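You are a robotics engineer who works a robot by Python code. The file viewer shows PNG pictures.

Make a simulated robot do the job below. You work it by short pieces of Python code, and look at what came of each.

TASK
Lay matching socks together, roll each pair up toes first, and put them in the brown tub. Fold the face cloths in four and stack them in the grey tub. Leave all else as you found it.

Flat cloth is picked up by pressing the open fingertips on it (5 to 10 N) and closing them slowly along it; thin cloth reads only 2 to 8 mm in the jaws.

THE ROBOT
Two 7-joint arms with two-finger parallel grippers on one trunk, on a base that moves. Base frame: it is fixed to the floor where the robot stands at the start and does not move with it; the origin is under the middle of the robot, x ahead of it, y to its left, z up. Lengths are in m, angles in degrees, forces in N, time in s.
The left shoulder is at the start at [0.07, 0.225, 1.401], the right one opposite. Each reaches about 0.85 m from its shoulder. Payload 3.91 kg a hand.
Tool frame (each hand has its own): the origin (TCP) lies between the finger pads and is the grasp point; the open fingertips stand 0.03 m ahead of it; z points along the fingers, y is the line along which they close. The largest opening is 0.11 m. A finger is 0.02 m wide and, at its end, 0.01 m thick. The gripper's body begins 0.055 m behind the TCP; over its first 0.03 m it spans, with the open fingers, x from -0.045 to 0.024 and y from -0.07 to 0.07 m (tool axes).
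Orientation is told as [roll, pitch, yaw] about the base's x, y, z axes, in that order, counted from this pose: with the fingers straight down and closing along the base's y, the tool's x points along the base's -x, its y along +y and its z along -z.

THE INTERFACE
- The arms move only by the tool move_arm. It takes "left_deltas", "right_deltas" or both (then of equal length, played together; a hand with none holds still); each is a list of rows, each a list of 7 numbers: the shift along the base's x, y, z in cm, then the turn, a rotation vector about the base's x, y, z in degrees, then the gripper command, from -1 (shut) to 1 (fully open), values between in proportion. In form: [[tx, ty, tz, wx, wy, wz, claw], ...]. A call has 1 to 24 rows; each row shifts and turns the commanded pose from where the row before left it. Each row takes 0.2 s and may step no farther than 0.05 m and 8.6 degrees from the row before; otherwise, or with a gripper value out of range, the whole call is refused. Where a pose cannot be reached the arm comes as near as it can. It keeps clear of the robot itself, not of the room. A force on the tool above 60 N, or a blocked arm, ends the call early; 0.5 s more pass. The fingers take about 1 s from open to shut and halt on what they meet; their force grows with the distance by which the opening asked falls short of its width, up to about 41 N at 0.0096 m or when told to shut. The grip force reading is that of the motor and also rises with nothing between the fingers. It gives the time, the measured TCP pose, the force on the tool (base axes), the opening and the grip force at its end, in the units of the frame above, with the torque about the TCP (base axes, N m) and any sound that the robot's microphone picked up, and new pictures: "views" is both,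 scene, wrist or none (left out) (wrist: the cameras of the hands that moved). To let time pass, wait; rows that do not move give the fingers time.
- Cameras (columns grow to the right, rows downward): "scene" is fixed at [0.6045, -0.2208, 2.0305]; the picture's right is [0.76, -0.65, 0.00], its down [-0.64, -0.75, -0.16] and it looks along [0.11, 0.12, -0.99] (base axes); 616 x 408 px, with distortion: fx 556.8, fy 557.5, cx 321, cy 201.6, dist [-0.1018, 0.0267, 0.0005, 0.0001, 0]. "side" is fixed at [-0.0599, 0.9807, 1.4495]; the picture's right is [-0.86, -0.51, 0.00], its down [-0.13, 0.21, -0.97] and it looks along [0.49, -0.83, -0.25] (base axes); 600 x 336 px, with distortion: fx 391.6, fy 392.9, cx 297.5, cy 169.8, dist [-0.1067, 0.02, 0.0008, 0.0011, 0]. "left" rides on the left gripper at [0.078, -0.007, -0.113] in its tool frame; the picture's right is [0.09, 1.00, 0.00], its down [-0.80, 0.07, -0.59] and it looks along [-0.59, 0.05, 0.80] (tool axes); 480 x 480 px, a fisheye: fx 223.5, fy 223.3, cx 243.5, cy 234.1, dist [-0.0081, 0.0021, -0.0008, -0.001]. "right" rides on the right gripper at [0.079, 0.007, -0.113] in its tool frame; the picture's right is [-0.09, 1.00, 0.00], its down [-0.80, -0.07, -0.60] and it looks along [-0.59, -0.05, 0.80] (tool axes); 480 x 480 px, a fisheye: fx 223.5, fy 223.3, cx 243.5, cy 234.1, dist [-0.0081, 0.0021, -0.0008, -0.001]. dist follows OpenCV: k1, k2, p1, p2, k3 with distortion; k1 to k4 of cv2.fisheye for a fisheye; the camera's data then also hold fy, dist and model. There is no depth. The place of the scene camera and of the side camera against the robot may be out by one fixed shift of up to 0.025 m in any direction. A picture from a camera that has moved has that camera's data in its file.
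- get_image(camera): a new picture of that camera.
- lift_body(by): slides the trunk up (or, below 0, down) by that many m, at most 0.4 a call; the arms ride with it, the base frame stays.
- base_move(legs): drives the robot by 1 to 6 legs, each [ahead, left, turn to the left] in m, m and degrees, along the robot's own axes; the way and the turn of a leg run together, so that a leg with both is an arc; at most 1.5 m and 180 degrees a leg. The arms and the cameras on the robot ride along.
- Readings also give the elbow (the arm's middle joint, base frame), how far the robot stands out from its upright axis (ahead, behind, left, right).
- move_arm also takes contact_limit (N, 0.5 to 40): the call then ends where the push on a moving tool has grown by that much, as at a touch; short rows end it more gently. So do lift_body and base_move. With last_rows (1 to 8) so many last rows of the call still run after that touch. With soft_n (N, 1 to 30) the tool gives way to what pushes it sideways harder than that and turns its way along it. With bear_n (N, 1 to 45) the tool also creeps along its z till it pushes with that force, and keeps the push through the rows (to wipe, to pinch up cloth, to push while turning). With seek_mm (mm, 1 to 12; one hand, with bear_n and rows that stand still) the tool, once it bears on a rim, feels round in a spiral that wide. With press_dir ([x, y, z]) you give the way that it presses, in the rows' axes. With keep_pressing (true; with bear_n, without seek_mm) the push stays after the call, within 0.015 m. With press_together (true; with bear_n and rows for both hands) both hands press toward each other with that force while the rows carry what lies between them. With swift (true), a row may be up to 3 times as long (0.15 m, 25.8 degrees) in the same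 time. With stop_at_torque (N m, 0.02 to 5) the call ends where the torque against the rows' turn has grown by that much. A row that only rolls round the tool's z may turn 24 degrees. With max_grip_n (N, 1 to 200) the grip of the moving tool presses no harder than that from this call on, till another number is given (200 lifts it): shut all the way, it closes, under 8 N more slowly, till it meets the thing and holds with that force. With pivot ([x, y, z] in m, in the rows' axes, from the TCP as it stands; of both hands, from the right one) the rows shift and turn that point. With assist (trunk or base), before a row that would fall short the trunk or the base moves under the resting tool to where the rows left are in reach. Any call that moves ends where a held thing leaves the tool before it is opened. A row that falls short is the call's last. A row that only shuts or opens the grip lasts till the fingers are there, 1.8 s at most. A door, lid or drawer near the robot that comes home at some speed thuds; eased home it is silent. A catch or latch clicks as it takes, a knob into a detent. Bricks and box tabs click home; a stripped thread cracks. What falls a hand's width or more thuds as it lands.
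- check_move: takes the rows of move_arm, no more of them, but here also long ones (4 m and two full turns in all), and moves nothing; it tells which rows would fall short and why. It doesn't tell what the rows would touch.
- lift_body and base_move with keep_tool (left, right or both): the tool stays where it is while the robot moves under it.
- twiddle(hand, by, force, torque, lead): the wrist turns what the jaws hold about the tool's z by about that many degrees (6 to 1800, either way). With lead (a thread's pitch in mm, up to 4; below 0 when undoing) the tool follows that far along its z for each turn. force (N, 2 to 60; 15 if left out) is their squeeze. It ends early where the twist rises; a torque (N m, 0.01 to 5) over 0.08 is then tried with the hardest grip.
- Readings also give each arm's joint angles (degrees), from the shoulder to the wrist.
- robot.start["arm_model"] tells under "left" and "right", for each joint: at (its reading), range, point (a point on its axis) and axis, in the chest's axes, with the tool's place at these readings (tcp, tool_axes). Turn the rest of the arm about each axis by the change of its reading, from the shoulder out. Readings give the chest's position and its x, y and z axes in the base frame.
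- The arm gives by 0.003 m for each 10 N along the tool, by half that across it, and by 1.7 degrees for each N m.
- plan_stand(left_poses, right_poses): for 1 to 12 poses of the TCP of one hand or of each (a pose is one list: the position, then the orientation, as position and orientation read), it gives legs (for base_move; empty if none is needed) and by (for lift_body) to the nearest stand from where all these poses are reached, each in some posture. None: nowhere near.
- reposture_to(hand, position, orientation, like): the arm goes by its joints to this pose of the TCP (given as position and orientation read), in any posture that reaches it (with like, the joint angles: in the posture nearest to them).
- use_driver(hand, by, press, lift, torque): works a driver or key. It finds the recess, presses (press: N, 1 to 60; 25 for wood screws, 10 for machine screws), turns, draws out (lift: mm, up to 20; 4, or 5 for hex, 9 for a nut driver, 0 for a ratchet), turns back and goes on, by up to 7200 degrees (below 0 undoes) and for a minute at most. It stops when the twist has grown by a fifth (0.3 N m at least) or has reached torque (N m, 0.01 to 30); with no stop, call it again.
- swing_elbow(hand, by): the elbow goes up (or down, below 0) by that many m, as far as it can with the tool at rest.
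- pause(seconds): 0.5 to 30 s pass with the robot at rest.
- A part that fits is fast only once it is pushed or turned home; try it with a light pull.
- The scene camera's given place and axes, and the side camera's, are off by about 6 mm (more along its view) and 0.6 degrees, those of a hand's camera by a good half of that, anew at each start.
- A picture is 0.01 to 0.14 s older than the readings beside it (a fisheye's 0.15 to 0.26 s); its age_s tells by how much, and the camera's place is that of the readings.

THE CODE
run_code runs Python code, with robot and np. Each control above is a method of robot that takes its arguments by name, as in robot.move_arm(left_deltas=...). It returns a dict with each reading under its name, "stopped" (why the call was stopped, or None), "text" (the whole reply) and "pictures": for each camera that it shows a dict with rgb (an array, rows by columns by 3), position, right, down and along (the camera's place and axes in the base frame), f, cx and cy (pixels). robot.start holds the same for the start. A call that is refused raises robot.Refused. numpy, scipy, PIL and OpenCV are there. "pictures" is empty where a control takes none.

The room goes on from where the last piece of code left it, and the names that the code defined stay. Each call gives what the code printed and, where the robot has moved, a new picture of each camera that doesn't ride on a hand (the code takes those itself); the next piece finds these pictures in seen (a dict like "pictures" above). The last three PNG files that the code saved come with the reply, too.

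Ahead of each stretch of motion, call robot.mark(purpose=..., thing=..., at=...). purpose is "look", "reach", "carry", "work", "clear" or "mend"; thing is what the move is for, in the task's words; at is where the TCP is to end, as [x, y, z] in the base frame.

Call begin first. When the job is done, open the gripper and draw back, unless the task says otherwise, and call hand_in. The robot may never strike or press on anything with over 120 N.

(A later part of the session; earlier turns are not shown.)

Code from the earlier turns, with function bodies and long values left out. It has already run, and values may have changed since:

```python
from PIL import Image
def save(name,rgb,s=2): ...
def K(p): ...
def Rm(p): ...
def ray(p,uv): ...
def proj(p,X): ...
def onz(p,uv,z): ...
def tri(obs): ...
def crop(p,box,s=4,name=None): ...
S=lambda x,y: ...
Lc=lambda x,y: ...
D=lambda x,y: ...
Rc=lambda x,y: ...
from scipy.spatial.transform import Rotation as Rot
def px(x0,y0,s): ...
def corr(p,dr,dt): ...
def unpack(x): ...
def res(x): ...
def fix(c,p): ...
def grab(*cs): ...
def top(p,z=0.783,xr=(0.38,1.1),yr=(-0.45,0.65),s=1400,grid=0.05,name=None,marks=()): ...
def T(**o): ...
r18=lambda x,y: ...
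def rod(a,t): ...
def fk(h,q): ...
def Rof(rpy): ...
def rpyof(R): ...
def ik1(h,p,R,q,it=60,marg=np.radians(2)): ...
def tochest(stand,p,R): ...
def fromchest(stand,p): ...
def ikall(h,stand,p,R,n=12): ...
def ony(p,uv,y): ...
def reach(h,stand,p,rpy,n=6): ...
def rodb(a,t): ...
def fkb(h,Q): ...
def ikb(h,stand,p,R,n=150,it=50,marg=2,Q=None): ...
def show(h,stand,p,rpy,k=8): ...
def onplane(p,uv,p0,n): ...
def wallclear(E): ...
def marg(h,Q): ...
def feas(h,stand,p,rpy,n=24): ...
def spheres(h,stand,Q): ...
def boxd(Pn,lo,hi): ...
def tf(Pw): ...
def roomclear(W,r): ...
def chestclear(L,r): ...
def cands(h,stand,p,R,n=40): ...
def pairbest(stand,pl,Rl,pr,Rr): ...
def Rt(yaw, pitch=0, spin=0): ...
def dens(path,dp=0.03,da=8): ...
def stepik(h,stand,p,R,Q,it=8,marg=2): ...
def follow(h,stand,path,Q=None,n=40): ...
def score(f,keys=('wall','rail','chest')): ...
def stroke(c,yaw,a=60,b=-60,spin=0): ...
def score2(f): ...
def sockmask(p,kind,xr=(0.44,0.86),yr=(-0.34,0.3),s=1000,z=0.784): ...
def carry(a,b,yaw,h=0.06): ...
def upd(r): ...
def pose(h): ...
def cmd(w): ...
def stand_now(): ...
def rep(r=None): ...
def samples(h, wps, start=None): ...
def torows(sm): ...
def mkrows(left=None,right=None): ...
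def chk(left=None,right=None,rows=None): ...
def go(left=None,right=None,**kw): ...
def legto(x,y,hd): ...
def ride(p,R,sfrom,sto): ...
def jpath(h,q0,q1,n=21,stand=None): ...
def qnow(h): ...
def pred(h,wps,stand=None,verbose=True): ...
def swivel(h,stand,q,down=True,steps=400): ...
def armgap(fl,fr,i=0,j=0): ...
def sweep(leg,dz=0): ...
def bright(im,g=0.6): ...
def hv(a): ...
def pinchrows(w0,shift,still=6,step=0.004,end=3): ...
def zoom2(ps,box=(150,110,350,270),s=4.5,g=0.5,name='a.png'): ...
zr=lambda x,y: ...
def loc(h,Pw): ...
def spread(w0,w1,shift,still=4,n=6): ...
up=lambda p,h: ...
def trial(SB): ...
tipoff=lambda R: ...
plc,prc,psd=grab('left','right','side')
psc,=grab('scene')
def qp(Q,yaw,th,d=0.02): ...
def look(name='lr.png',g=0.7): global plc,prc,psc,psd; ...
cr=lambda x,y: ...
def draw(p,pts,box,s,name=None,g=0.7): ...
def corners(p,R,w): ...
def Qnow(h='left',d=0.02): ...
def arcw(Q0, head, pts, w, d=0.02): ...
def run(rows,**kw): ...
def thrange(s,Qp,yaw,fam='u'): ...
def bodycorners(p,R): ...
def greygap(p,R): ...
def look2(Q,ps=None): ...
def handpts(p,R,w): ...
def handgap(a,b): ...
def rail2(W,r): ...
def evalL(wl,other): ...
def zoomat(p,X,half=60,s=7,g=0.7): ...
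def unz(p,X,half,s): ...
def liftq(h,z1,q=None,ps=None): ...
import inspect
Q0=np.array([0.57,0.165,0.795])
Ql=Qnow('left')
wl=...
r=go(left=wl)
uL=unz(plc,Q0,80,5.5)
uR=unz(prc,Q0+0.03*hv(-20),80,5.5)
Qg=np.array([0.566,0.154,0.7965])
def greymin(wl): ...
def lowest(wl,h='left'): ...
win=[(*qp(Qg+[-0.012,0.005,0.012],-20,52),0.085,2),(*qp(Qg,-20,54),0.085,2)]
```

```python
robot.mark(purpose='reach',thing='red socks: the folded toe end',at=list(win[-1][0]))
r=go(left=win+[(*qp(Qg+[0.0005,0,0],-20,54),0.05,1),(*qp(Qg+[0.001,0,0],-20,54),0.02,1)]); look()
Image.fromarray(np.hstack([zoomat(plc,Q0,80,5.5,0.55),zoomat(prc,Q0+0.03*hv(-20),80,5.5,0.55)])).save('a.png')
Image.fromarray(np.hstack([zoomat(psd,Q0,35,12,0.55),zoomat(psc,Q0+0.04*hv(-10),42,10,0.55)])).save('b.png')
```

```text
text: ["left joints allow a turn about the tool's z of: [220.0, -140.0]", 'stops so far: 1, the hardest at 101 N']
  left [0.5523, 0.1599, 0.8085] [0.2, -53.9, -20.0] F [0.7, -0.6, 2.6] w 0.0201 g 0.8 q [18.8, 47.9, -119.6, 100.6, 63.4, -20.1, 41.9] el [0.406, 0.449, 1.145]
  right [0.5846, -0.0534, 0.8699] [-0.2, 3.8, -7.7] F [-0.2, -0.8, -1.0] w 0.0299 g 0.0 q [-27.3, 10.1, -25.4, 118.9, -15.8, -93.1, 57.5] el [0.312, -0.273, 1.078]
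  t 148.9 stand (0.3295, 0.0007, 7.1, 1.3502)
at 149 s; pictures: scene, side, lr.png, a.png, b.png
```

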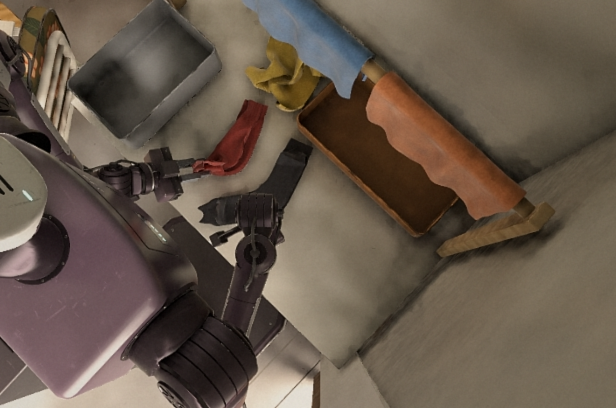

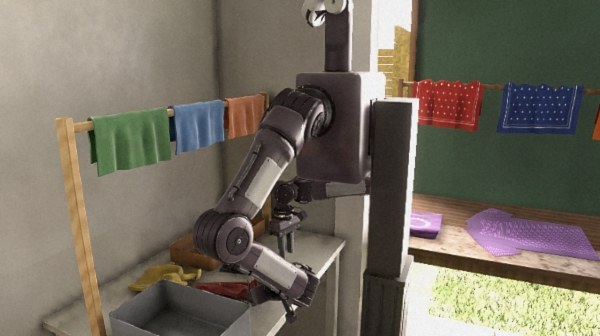

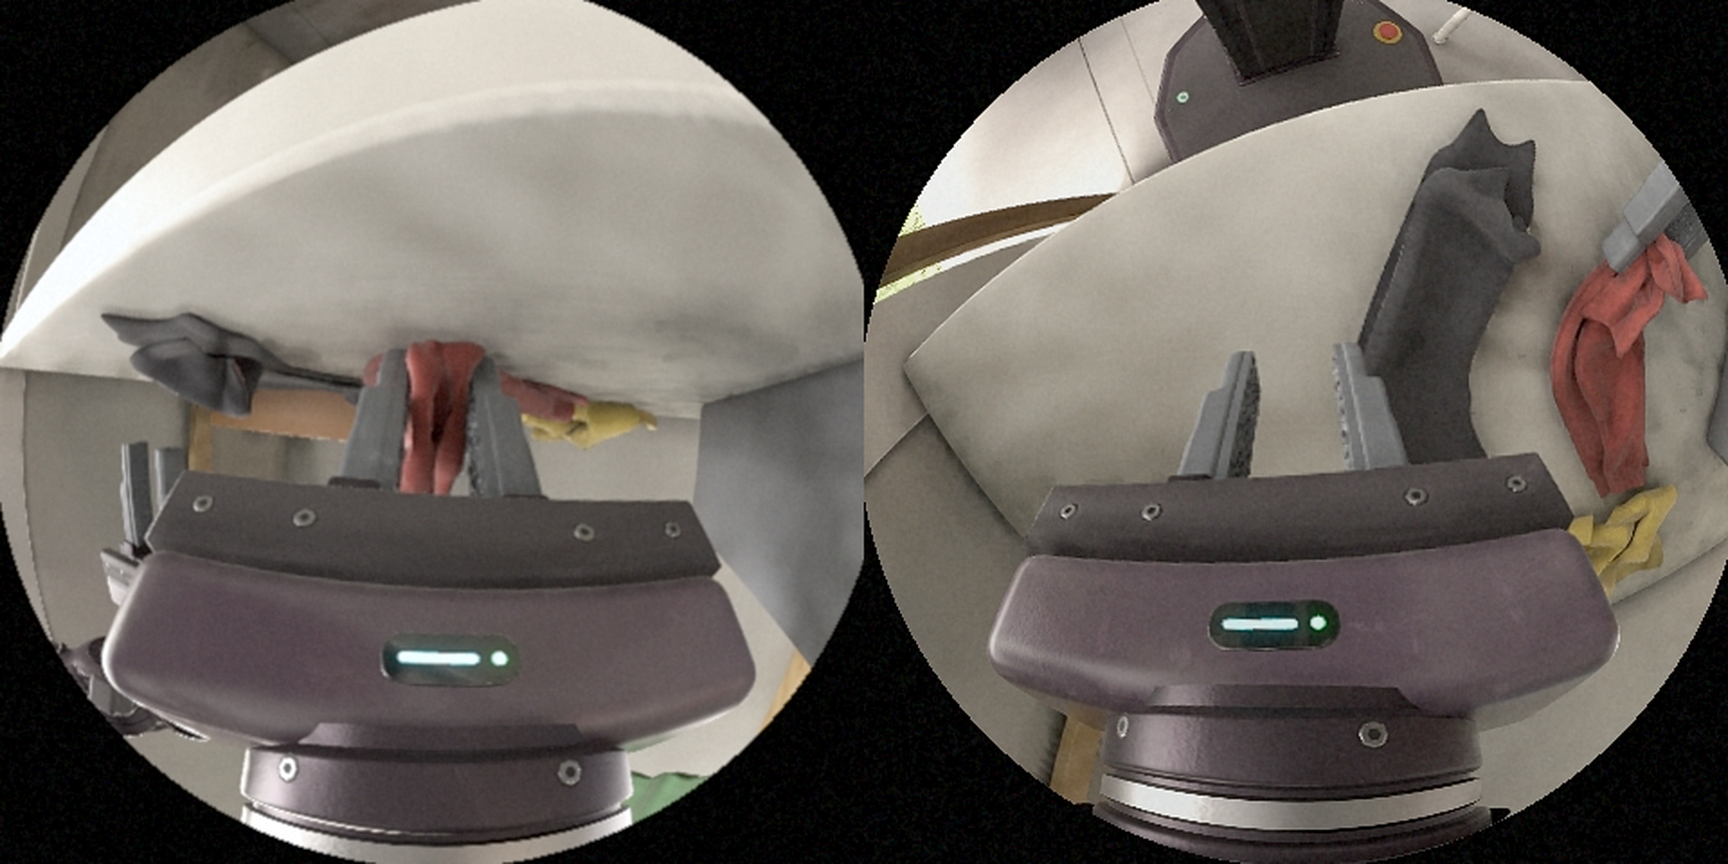

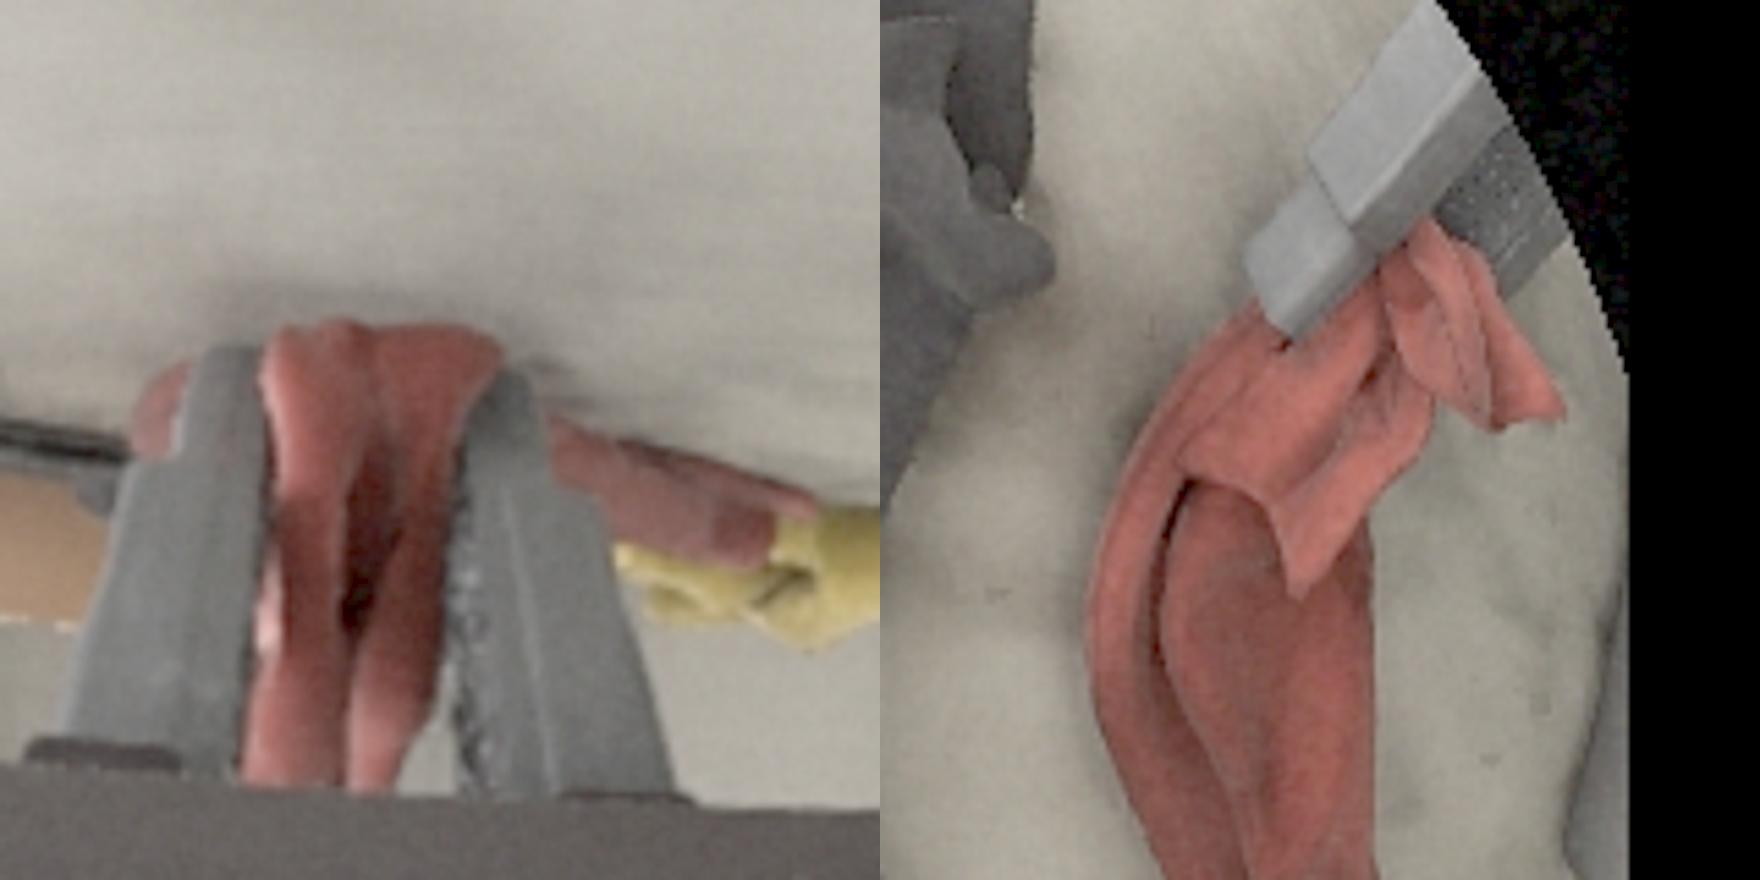

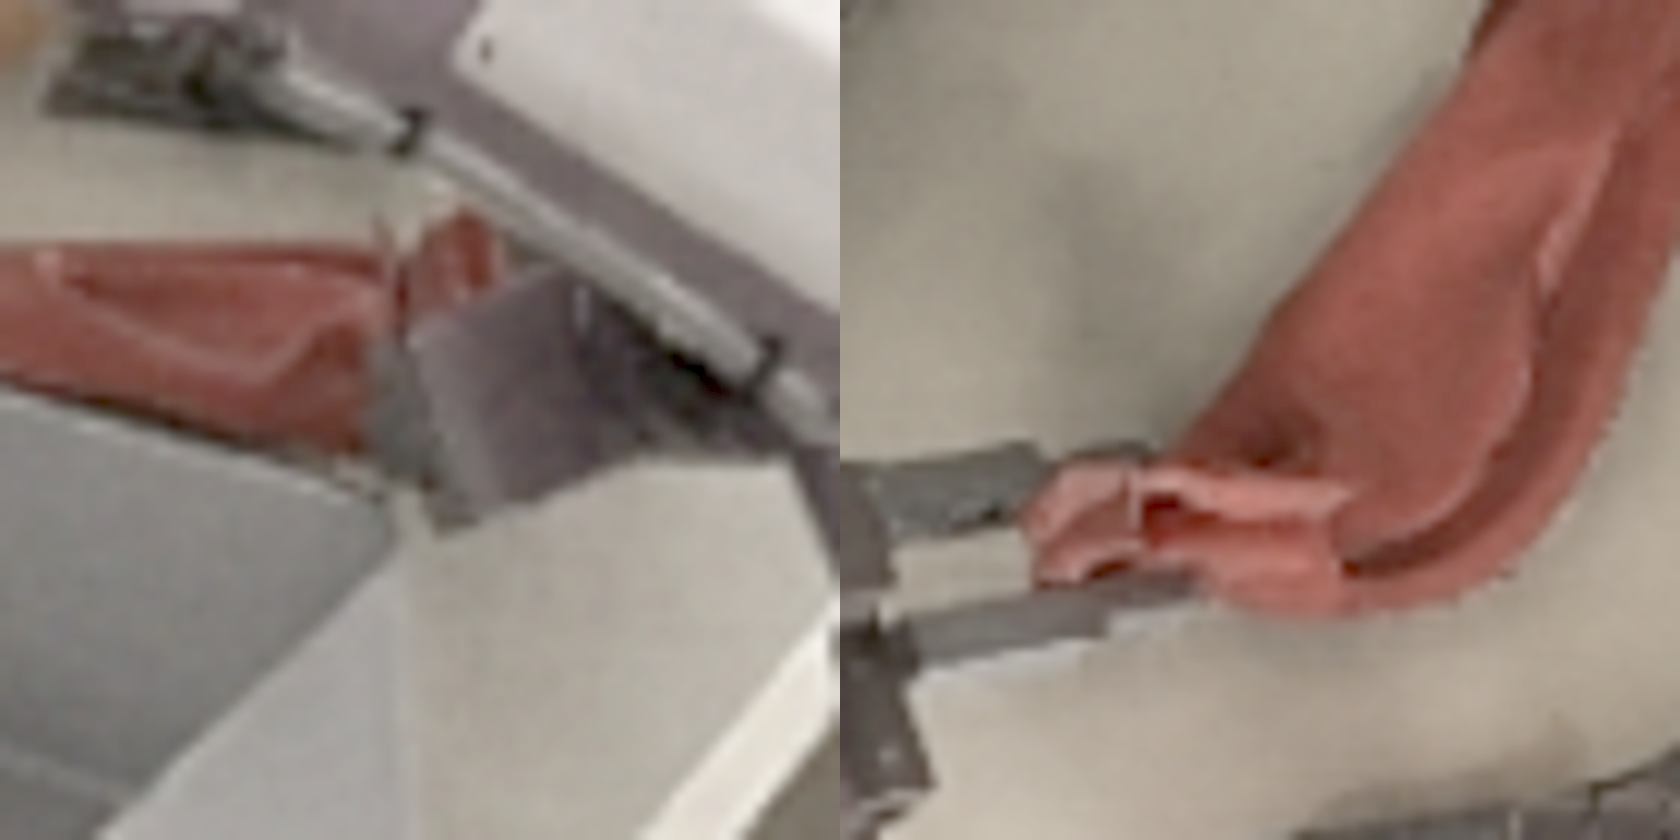

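```python
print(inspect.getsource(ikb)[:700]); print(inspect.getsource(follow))
import time; t0=time.time()
s0=stand_now()
def feas(h,stand,p,R):
    Q,E=ikb(h,stand,p,R)
    if not len(Q): return 0
    W,r,L=spheres(h,stand,Q); rc=roomclear(W,r); ok=(np.min([v for v in rc.values()],0)>0.01)&((W[...,2]-r)[:,:8].min(1)>0.79)
    return int(ok.sum())
for Qx in (0.50,0.58):
  for tz in (1.2,1.28,1.35):
    out=[]
    for yaw in (-60,-30,0,30,60):
        best=None
        for th in (-55,-65,-75,-85):
            if feas('left',s0[:3]+(tz,),*qp([Qx,0.155,0.835],yaw,th)): best=th
            else: break
        out.append(best)
    print(Qx,tz,out,round(time.time()-t0))
```

```text
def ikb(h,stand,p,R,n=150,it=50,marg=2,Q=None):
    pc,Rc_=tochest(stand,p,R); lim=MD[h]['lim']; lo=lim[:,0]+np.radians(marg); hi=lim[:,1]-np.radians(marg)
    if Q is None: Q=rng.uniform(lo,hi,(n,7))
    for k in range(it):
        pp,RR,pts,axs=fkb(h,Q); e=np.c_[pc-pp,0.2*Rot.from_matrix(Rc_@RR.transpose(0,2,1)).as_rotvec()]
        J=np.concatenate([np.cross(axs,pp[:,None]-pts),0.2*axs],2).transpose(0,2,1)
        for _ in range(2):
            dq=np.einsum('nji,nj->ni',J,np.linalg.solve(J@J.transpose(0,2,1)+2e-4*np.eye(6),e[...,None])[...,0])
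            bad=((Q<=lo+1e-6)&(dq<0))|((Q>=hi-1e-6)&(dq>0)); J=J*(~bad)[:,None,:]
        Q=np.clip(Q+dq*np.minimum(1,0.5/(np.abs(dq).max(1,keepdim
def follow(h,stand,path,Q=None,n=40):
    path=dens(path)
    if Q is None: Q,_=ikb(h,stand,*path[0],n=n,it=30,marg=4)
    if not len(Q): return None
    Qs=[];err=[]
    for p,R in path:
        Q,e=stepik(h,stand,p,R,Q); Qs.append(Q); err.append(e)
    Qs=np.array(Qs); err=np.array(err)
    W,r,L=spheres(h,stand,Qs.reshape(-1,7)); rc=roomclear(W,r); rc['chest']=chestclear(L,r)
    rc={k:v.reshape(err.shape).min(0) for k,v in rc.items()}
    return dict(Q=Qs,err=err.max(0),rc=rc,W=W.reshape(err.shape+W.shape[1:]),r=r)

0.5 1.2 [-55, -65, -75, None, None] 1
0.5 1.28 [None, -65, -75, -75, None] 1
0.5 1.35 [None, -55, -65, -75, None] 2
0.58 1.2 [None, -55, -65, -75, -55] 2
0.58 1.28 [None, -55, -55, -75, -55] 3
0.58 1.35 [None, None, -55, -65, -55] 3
at 149 s; pictures: none, as the robot has not moved
```

```python
Qg=Qnow('left'); print(Qg)
w=0.02
for xe,ye,yawe,the in((0.52,0.155,15,-62),(0.51,0.155,15,-68),(0.52,0.15,22,-68),(0.50,0.15,20,-72)):
    A=[(*qp([0.555,0.155,0.82],-12,20),w,4),(*qp([(0.555+xe)/2,0.155,0.835],0,-20),w,5),(*qp([xe,ye,0.84],yawe,the),w,6)]
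    Qe=np.array([xe,ye,0.84])
    B=[(*qp(Qe+0.035*hv(5)+[0,0,0.0],yawe,the+3),w,2),(*qp(Qe+0.07*hv(8)+[0,0,-0.008],yawe,max(the,-60)),w,2),(*qp(Qe+0.09*hv(10)+[0,0,-0.025],yawe,-55),w,2)]
    print(xe,ye,yawe,the); fl=pred('left',A+B); print(greymin(A+B),min(rail2(W_,fl['r']) for W_ in fl['W']).round(3),min(handgap((*pose('right'),0.03),s) for s in samples('left',A+B))); chk(left=A+B)
```

```text
[0.5675 0.1544 0.7967]
0.52 0.155 15 -62
pred left err 0.0000 [  64.    2. -137.   41.  -79.   57.  129.] el [0.63 0.26 1.21] {'wall': 0.455, 'rail': 0.056, 'postL': 0.16, 'back': 0.209, 'grey': 0.039, 'brown': 0.063, 'chest': 0.093}
0.036 0.067 0.0643080527995158
check: every row is in reach
0.51 0.155 15 -68
pred left err 0.0000 [  64.    5. -133.   47.  -78.   53.  132.] el [0.63 0.28 1.21] {'wall': 0.455, 'rail': 0.056, 'postL': 0.161, 'back': 0.216, 'grey': 0.039, 'brown': 0.072, 'chest': 0.101}
0.036 0.067 0.06421797214232443
check: every row is in reach
0.52 0.15 22 -68
pred left err 0.0000 [  63.    8. -128.   45.  -78.   52.  134.] el [0.63 0.29 1.2 ] {'wall': 0.455, 'rail': 0.057, 'postL': 0.163, 'back': 0.207, 'grey': 0.039, 'brown': 0.066, 'chest': 0.102}
0.036 0.069 0.0643080527995158
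check: every row is in reach
0.5 0.15 20 -72
pred left err 0.0000 [  63.   12. -125.   53.  -76.   47.  138.] el [0.62 0.31 1.21] {'wall': 0.456, 'rail': 0.061, 'postL': 0.164, 'back': 0.223, 'grey': 0.039, 'brown': 0.081, 'chest': 0.102}
0.036 0.072 0.06419011012048041
check: every row is in reach
at 149 s; pictures: scene, side
```

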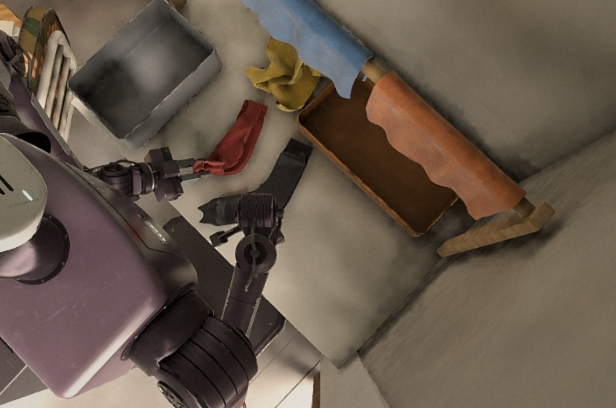

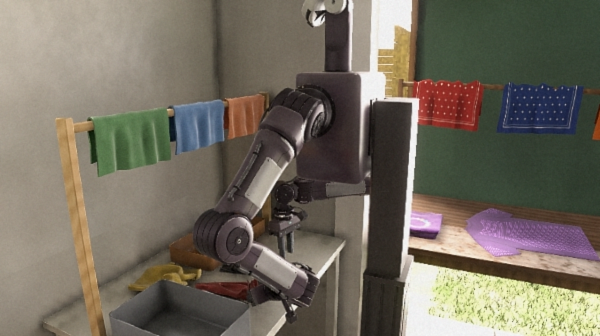

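```python
w=0.015
A=[(*qp([0.558,0.155,0.82],-12,20),w,4),(*qp([0.533,0.154,0.836],2,-22),w,5),(*qp([0.505,0.152,0.843],18,-71),w,6)]
r=chk(left=A); assert 'every row' in r['text']
robot.mark(purpose='work',thing='red socks: roll up from the toes, second turn',at=list(qp([0.595,0.165,0.815],18,-55)[0]))
r=go(left=A); look(); Q0=Qnow('left')
Image.fromarray(np.hstack([zoomat(plc,Q0,80,5.5,0.55),zoomat(prc,Q0+0.04*hv(0)-[0,0,0.03],80,5.5,0.55)])).save('a.png')
Image.fromarray(np.hstack([zoomat(psd,Q0,42,10,0.55),zoomat(psc,Q0+0.04*hv(-10),42,10,0.55)])).save('b.png')
```

```text
check: every row is in reach
Traceback (most recent call last):
  File "code95", line 5, in <module>
    r=go(left=A); look(); Q0=Qnow('left')
  File "code15", line 49, in go
    def go(left=None,right=None,**kw): return run(mkrows(left,right),**kw)
                                              ~~~^^^^^^^^^^^^^^^^^^^^^^^^^
  File "code55", line 7, in run
    r=upd(robot.move_arm(**{h+'_deltas':v[i:i+24] for h,v in rows.items()},**kw))
          ~~~~~~~~~~~~~~^^^^^^^^^^^^^^^^^^^^^^^^^^^^^^^^^^^^^^^^^^^^^^^^^^^^^^^^
Refused: row 1 steps farther than a row can; nothing moved
at 149 s; pictures: scene, side
```

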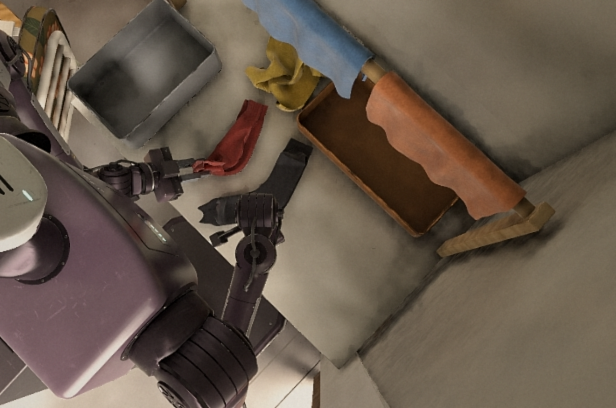

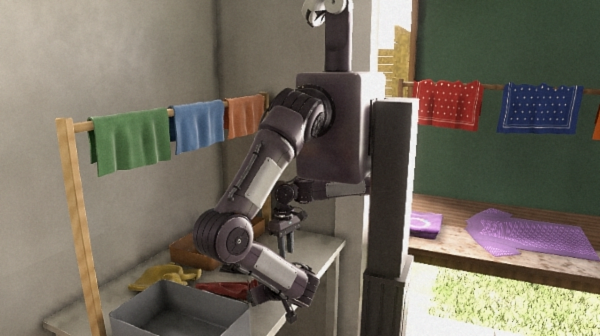

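```python
def auto(h,wps,dmax=0.045,amax=8.2):
    p,R=pose(h); out=[]
    for P,RR,w_,n in wps:
        P2=p if P is None else np.array(P); R2=R if RR is None else RR
        a=np.degrees(np.linalg.norm(Rot.from_matrix(R2@R.T).as_rotvec()))
        out.append((P,RR,w_,int(max(n,np.ceil(a/amax),np.ceil(np.linalg.norm(P2-p)/dmax))))); p,R=P2,R2
    return out
A=auto('left',A); print([a[3] for a in A])
r=chk(left=A); assert 'every row' in r['text']
r=go(left=A); look(); Q0=Qnow('left')
Image.fromarray(np.hstack([zoomat(plc,Q0,80,5.5,0.55),zoomat(prc,Q0+0.04*hv(0)-[0,0,0.03],80,5.5,0.55)])).save('a.png')
Image.fromarray(np.hstack([zoomat(psd,Q0,42,10,0.55),zoomat(psc,Q0+0.04*hv(-10),42,10,0.55)])).save('b.png')
```

```text
[5, 6, 7]
check: every row is in reach
  text: ["left joints allow a turn about the tool's z of: [330.0, -40.0]", 'stops so far: 1, the hardest at 101 N']
  left [0.5238, 0.1574, 0.8493] [-0.3, 70.8, 18.1] F [-1.4, -0.2, 0.2] w 0.015 g 1.5 q [58.7, 13.1, -125.4, 58.3, -83.6, 53.1, 132.5] el [0.611, 0.314, 1.188]
  right [0.5848, -0.0541, 0.8698] [-0.2, 3.9, -7.7] F [0.1, -1.6, -0.9] w 0.0299 g 0.0 q [-27.4, 10.3, -25.6, 118.9, -15.8, -92.9, 57.7] el [0.312, -0.274, 1.08]
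  t 153.6 stand (0.3295, 0.0007, 7.1, 1.351)
at 154 s; pictures: scene, side, lr.png, a.png, b.png
```

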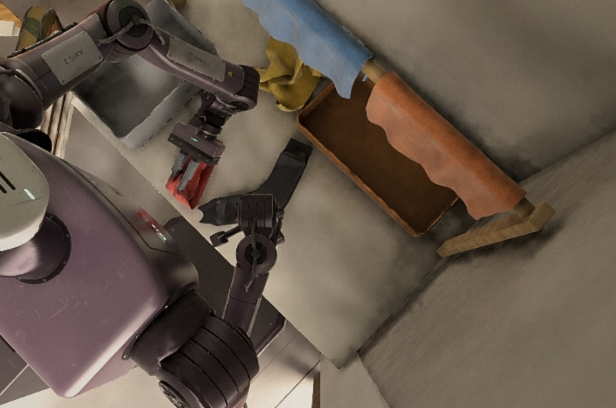

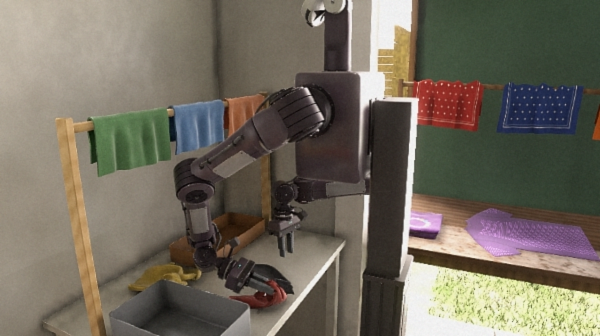

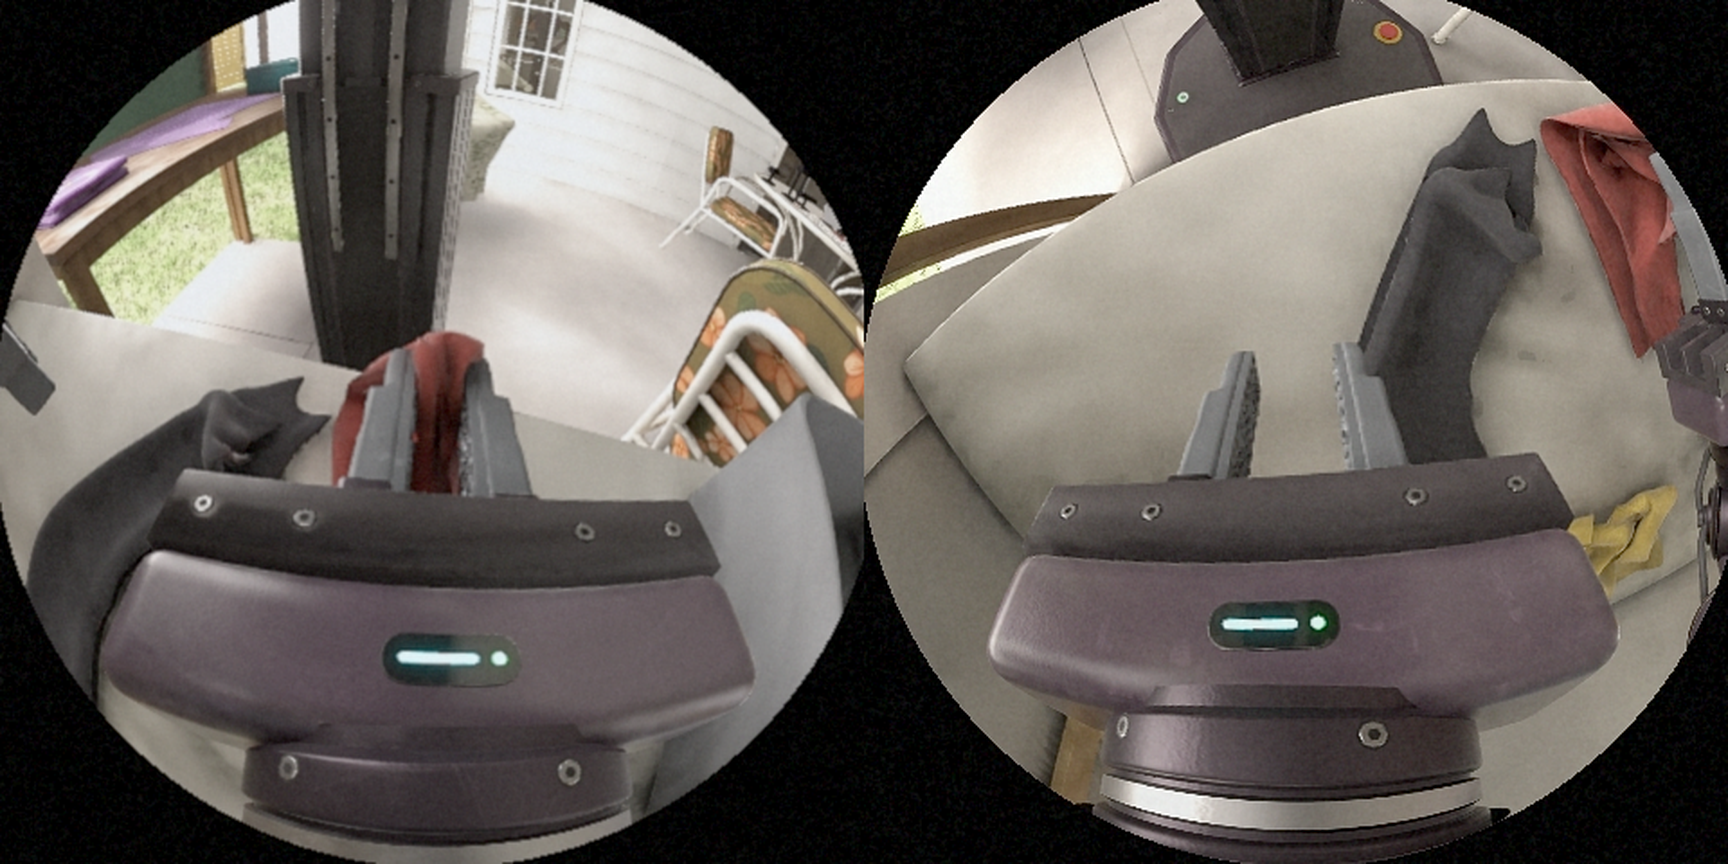

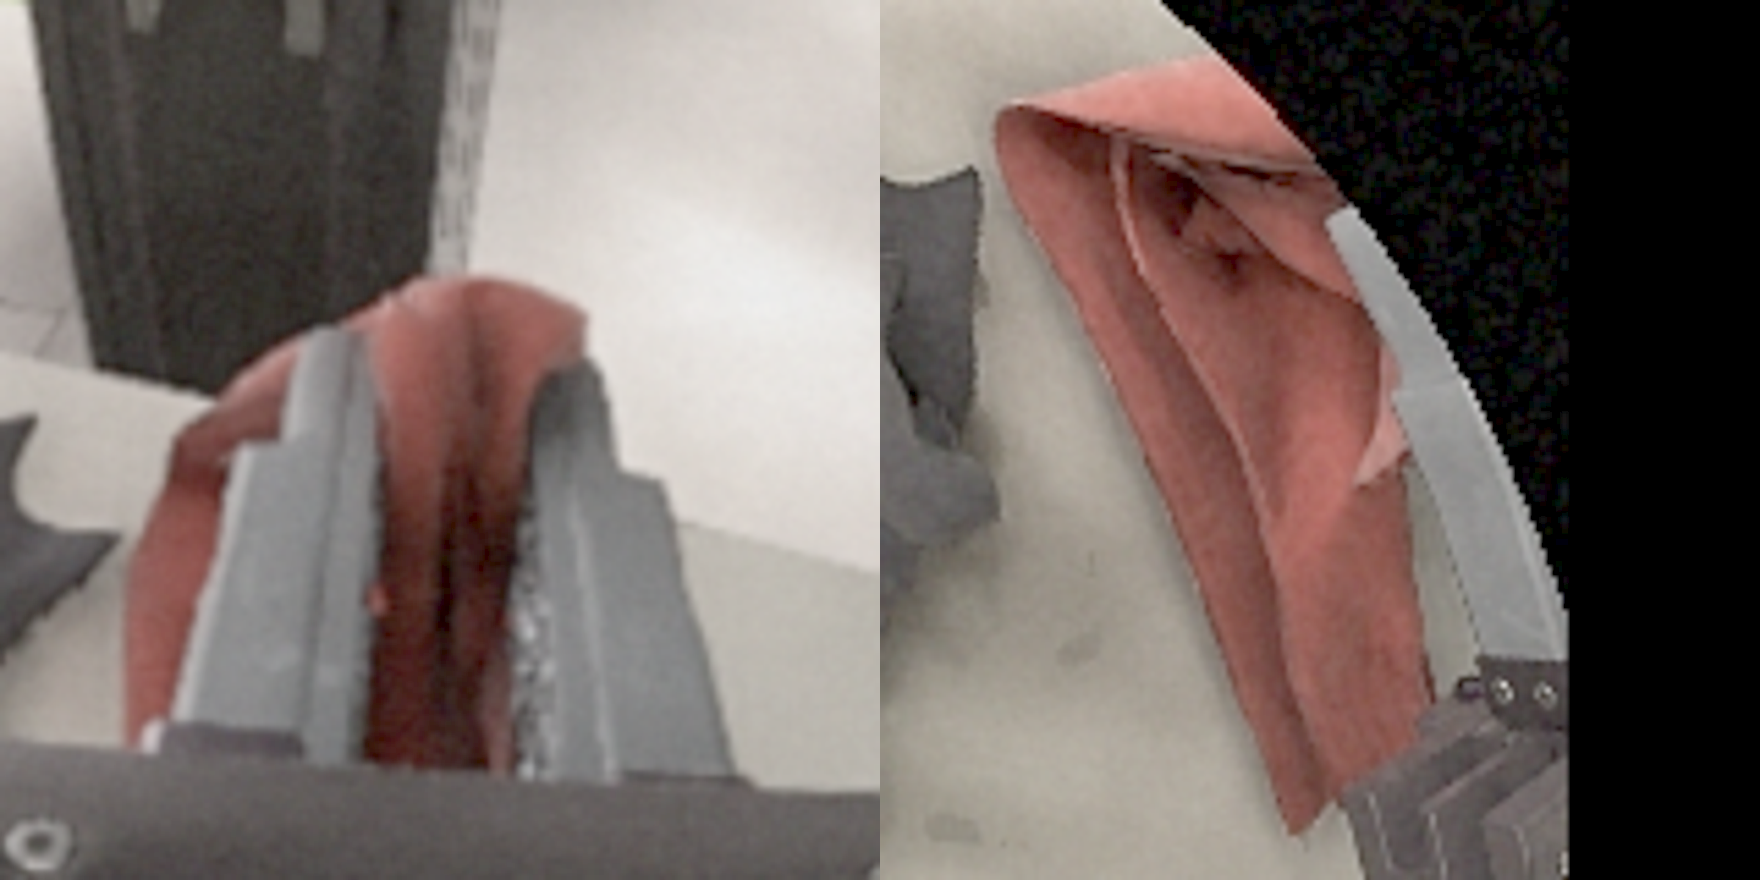

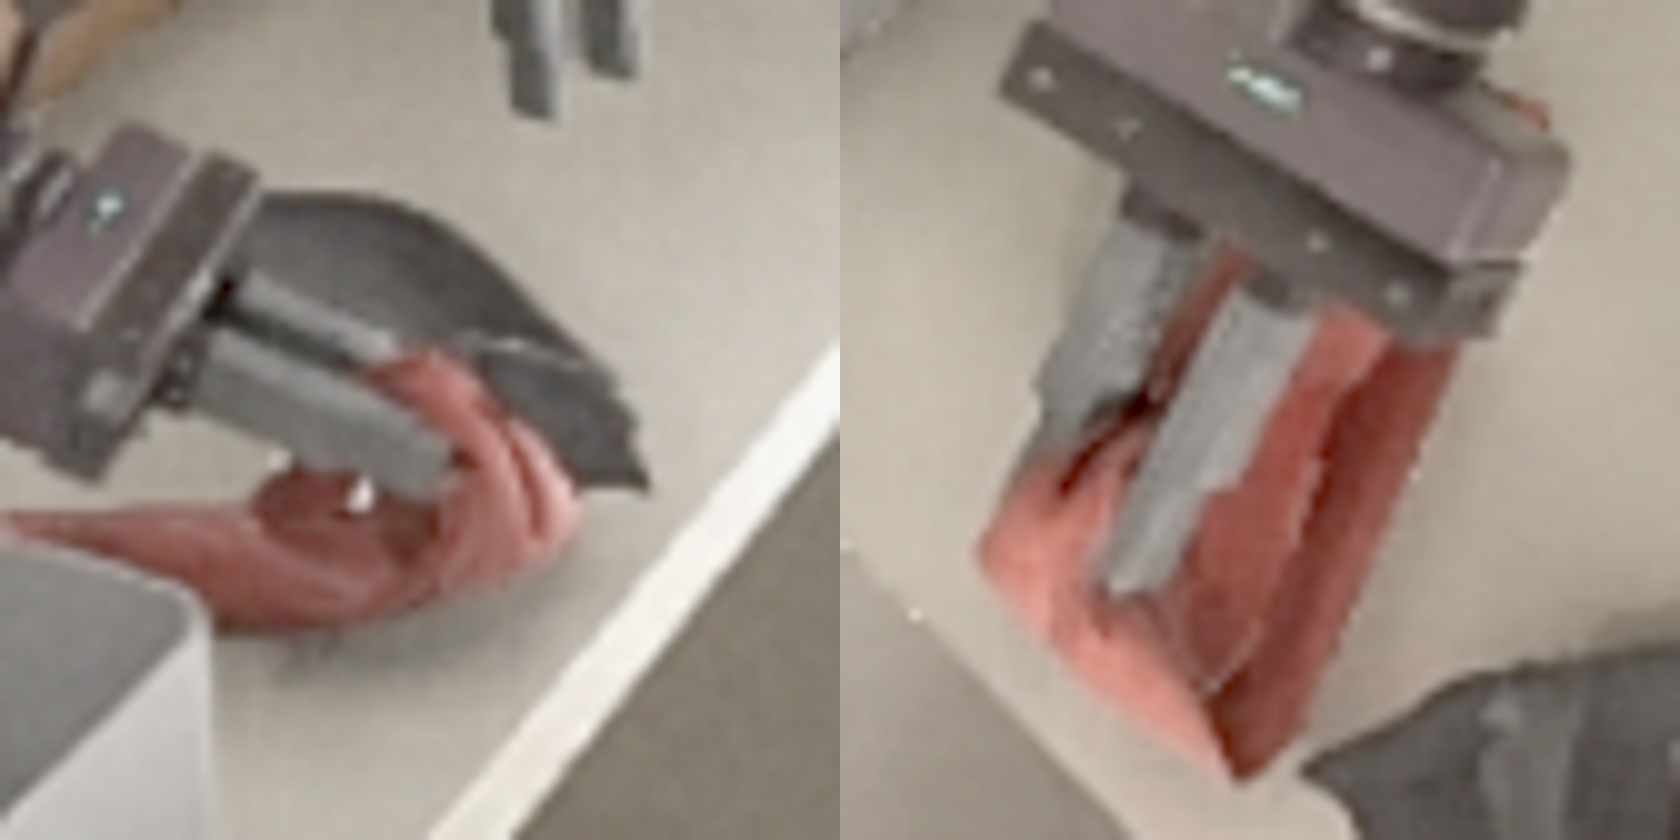

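```python
uL=unz(plc,Q0,80,5.5); uR=unz(prc,Q0+0.04*hv(0)-[0,0,0.03],80,5.5); uS=unz(psd,Q0,42,10); uC=unz(psc,Q0+0.04*hv(-10),42,10)
print('Q',Q0)
print('tip',tri([(prc,uR(1355-880,485)),(psd,uS(360,495))]))
print('tip2',tri([(prc,uR(1355-880,485)),(psd,uS(272,465))]))
print('hinge R',tri([(prc,uR(1000-880,115)),(psc,uC(1243-840,780))]))
print('hinge R',tri([(prc,uR(1000-880,115)),(psd,uS(578,505)),(psc,uC(1243-840,780))]))
print('top hinge R',tri([(prc,uR(1120-880,145)),(psc,uC(1210-840,690))]))
print('cuff R',onz(prc,uR(1295-880,833),0.783))
Image.fromarray(np.hstack([zoomat(prc,Q0+0.02*hv(10)-[0,0,0.02],40,11,0.45),zoomat(psd,Q0-[0,0,0.02],22,20,0.45)])).save('a.png')
```

```text
Q [0.5059 0.1514 0.8427]
tip (array([0.5426, 0.1508, 0.814 ]), [array([ -5.3, -10.8]), array([-3.4, -2.1])])
tip2 (array([0.5547, 0.1586, 0.8163]), [array([0.8, 1.5]), array([0.5, 0.3])])
hinge R (array([0.4889, 0.0997, 0.7862]), [array([-0. , -0.1]), array([ 0., -0.])])
hinge R (array([0.4893, 0.0972, 0.7915]), [array([ 0.8, -0.3]), array([-0.1,  0.1]), array([0.3, 0.3])])
top hinge R (array([0.4954, 0.1179, 0.7976]), [array([0.2, 1.3]), array([-0.4,  0.4])])
cuff R [[0.6437 0.1836 0.783 ]]
at 154 s; pictures: a.png
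```

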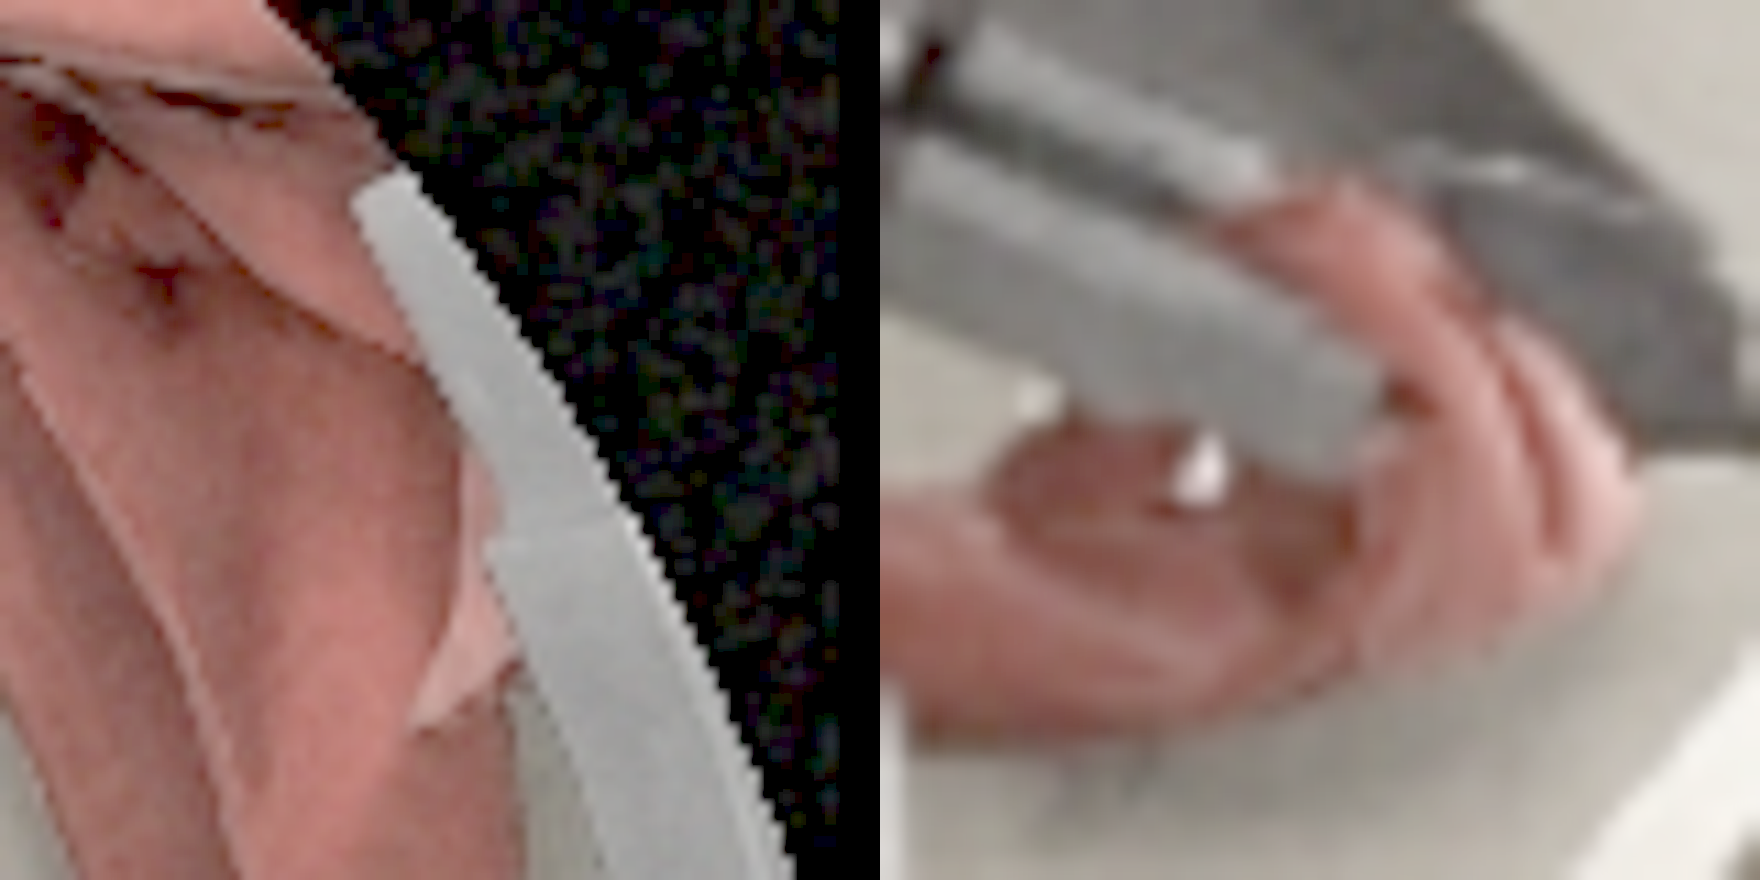

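```python
def qs(Q,yaw,th,d=0.02,sp=90):
    R=Rt(yaw,th,sp); return np.array(Q,float)-d*R[:,2],R
def tabmin(h,wl):
    o=[]
    for s in samples(h,wl):
        P=handpts(*s); P=np.r_[P[:128],P[200:]]; on=tf(P)[:,0]>0.46
        o.append(round(float(P[on,2].min()),3) if on.any() else 9)
    return min(o)
print(len(handpts(*pose('left'),0.01)))
back=auto('left',[(*qp([0.508,0.155,0.85],5,-25),0.015,5),(*qp([0.495,0.160,0.84],-10,22),0.015,5),(*qp([0.462,0.163,0.812],-14,8),0.015,4)])
rel=[(*qp([0.462,0.163,0.811],-14,6),0.08,2),(*qp([0.452,0.165,0.845],-14,10),0.07,2)]
for th in (45,55):
    sc=[(*qs([0.425,0.17,0.83],-14,th*0.6,sp=60),0.05,4),(*qs([0.44,0.165,0.80],-14,th),0.04,4)]
    fp=[(*qs([0.465,0.16,0.83],-8,10),0.0,4),(*qs([0.50,0.158,0.84],5,-25),0.0,4),(*qs([0.555,0.165,0.815],22,-52),0.0,4)]
    wl=auto('left',back+rel+sc+fp); fl=pred('left',wl); print(greymin(wl),tabmin('left',wl),min(handgap((*pose('right'),0.03),s) for s in samples('left',wl)))
    print(np.degrees(fl['Q'][::6,0]).round())
```

```text
233
pred left err 0.0521 [ -13.  -14.    5.   88.   -7. -113.  108.] el [0.33 0.16 1.06] {'wall': 0.44, 'rail': 0.082, 'postL': 0.136, 'back': 0.272, 'grey': 0.044, 'brown': 0.107, 'chest': -0.026}
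0.05 0.806 0.04627372182094293
[[  59.   12. -128.   58.  -82.   56.  133.]
 [  68.   33. -118.  110.  -66.   -6.  163.]
 [  69.   38. -145.  129.  -15.  -63.  130.]
 [  33.   56. -110.  125.  -20.  -61.   99.]
 [  41.   56. -140.  130.   39.  -58.   81.]
 [  22.   50. -139.  118.   75.  -41.  101.]
 [  18.   50. -130.  116.   70.  -43.  127.]
 [ -37.   -7.   -0.  119.  -70.  -97.  150.]
 [ -13.  -14.    5.   88.   -7. -113.  108.]]
pred left err 0.0521 [ -13.  -14.    5.   88.   -7. -113.  108.] el [0.33 0.16 1.06] {'wall': 0.44, 'rail': 0.082, 'postL': 0.136, 'back': 0.272, 'grey': 0.044, 'brown': 0.107, 'chest': -0.025}
0.05 0.806 0.04627372182094293
[[  59.   12. -128.   58.  -82.   56.  133.]
 [  68.   33. -118.  110.  -66.   -6.  163.]
 [  69.   38. -145.  129.  -15.  -63.  130.]
 [  33.   56. -110.  125.  -20.  -61.   99.]
 [  40.   55. -143.  129.   46.  -55.   77.]
 [  19.   47. -140.  113.   82.  -34.  100.]
 [   3.   51. -117.  110.   72.  -27.  122.]
 [ -37.   18.  -14.  122.  -64.  -82.  165.]
 [ -18.  -12.    1.   95.   -7. -113.  107.]]
at 154 s; pictures: none, as the robot has not moved
```

```python
def qs(Q,yaw,th,d=0.02,sp=-90):
    R=Rt(yaw,th,sp); return np.array(Q,float)-d*R[:,2],R
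for th in (45,55):
  for ye in (8,20):
    sc=[(*qs([0.425,0.17,0.83],-14,th*0.6,sp=-60),0.05,4),(*qs([0.44,0.165,0.80],-14,th),0.04,4)]
    fp=[(*qs([0.465,0.16,0.83],-8,10),0.0,4),(*qs([0.50,0.155,0.84],0,-25),0.0,4),(*qs([0.55,0.16,0.815],ye,-50),0.0,4)]
    wl=auto('left',back+rel+sc+fp); fl=pred('left',wl); print(greymin(wl),tabmin('left',wl),min(handgap((*pose('right'),0.03),s) for s in samples('left',wl)))
print(np.degrees(fl['Q'][::6,0]).round())
print([round(float(boxd(tf(handpts(*s)),[0.497,0.243,0],[0.795,0.445,0.882]).min()),3) for s in samples('left',wl)])
```

```text
pred left err 0.0033 [  59.   17. -113.   66.  -82.   24.   47.] el [0.61 0.33 1.2 ] {'wall': 0.461, 'rail': 0.077, 'postL': 0.136, 'back': 0.256, 'grey': 0.036, 'brown': 0.107, 'chest': 0.063}
0.04 0.81 0.07163711116216563
pred left err 0.0033 [  53.   25. -101.   69.  -82.   20.   53.] el [0.58 0.37 1.18] {'wall': 0.461, 'rail': 0.082, 'postL': 0.136, 'back': 0.256, 'grey': 0.018, 'brown': 0.107, 'chest': 0.063}
0.02 0.81 0.07163711116216563
pred left err 0.0526 [ -14.   -7.   -7.   89.   -3. -113.  -78.] el [0.32 0.19 1.06] {'wall': 0.461, 'rail': 0.082, 'postL': 0.136, 'back': 0.272, 'grey': 0.032, 'brown': 0.107, 'chest': -0.035}
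0.04 0.81 0.07163711116216563
pred left err 0.0467 [ -14.  -13.    3.   89.   -7. -113.  -71.] el [0.33 0.16 1.06] {'wall': 0.461, 'rail': 0.082, 'postL': 0.136, 'back': 0.272, 'grey': 0.019, 'brown': 0.107, 'chest': -0.035}
0.02 0.81 0.07163711116216563
[[  59.   12. -128.   58.  -82.   56.  133.]
 [  68.   33. -118.  110.  -66.   -6.  163.]
 [  69.   38. -145.  129.  -15.  -63.  130.]
 [  33.   56. -110.  125.  -20.  -61.   99.]
 [  38.   47. -145.  127.   65.  -63.   21.]
 [  14.   48. -134.  113.   82.  -33.  -35.]
 [   3.   51. -117.  110.   72.  -27.  -58.]
 [ -31.   20.  -17.  120.  -82.  -81.    4.]
 [ -19.  -11.   -2.   96.   -7. -113.  -73.]]
[0.05, 0.054, 0.058, 0.064, 0.069, 0.073, 0.077, 0.079, 0.08, 0.076, 0.072, 0.068, 0.064, 0.061, 0.06, 0.06, 0.06, 0.06, 0.06, 0.06, 0.064, 0.071, 0.07, 0.07, 0.07, 0.071, 0.074, 0.077, 0.081, 0.086, 0.09, 0.095, 0.096, 0.091, 0.087, 0.076, 0.068, 0.065, 0.067, 0.073, 0.077, 0.077, 0.08, 0.081, 0.079, 0.077, 0.059, 0.043, 0.029, 0.02]
at 154 s; pictures: none, as the robot has not moved
```

```python
back=auto('left',[(*qp([0.522,0.154,0.85],3,-25),0.015,5),(*qp([0.535,0.160,0.835],-12,25),0.015,5)])
fl=pred('left',back); r=chk(left=back); assert 'every row' in r['text']
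robot.mark(purpose='mend',thing='red socks: lay the toe fold back to take it flat',at=list(qp([0.50,0.165,0.812],-14,8)[0]))
r=go(left=back); look(); Q0=Qnow('left')
Image.fromarray(np.hstack([zoomat(prc,Q0+0.06*hv(0)-[0,0,0.03],90,4.7,0.55),zoomat(psd,Q0+0.05*hv(0)-[0,0,0.03],42,10,0.55)])).save('a.png')
top(psc,0.79,(0.43,0.80),(0.03,0.33),2600,0.05,'b.png');
```

```text
pred left err 0.0001 [  57.   46. -145.  125.   31.  -61.   79.] el [0.52 0.46 1.22] {'wall': 0.457, 'rail': 0.078, 'postL': 0.134, 'back': 0.272, 'grey': 0.044, 'brown': 0.107, 'chest': 0.08}
check: every row is in reach
  text: ["left joints allow a turn about the tool's z of: [250.0, -200.0]", 'stops so far: 1, the hardest at 101 N']
  left [0.5257, 0.1618, 0.8539] [0.0, -24.8, -11.8] F [-0.9, -2.0, 2.2] w 0.015 g 0.2 q [57.5, 46.6, -145.5, 125.8, 32.1, -61.0, 77.9] el [0.517, 0.461, 1.221]
  right [0.585, -0.0534, 0.8698] [-0.2, 3.9, -7.7] F [-0.3, -1.0, -0.9] w 0.0299 g 0.1 q [-27.3, 10.1, -25.5, 118.9, -15.8, -93.1, 57.5] el [0.312, -0.273, 1.078]
  t 157.2 stand (0.3294, 0.0007, 7.1, 1.3502)
Traceback (most recent call last):
  File "code100", line 5, in <module>
    Image.fromarray(np.hstack([zoomat(prc,Q0+0.06*hv(0)-[0,0,0.03],90,4.7,0.55),zoomat(psd,Q0+0.05*hv(0)-[0,0,0.03],42,10,0.55)])).save('a.png')
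                    ~~~~~~~~~^^^^^^^^^^^^^^^^^^^^^^^^^^^^^^^^^^^^^^^^^^^^^^^^^^^^^^^^^^^^^^^^^^^^^^^^^^^^^^^^^^^^^^^^^^^^^^^^^^^^
ValueError: all the input array dimensions except for the concatenation axis must match exactly, but along dimension 0, the array at index 0 has size 846 and the array at index 1 has size 840
at 157 s; pictures: scene, side, lr.png
```

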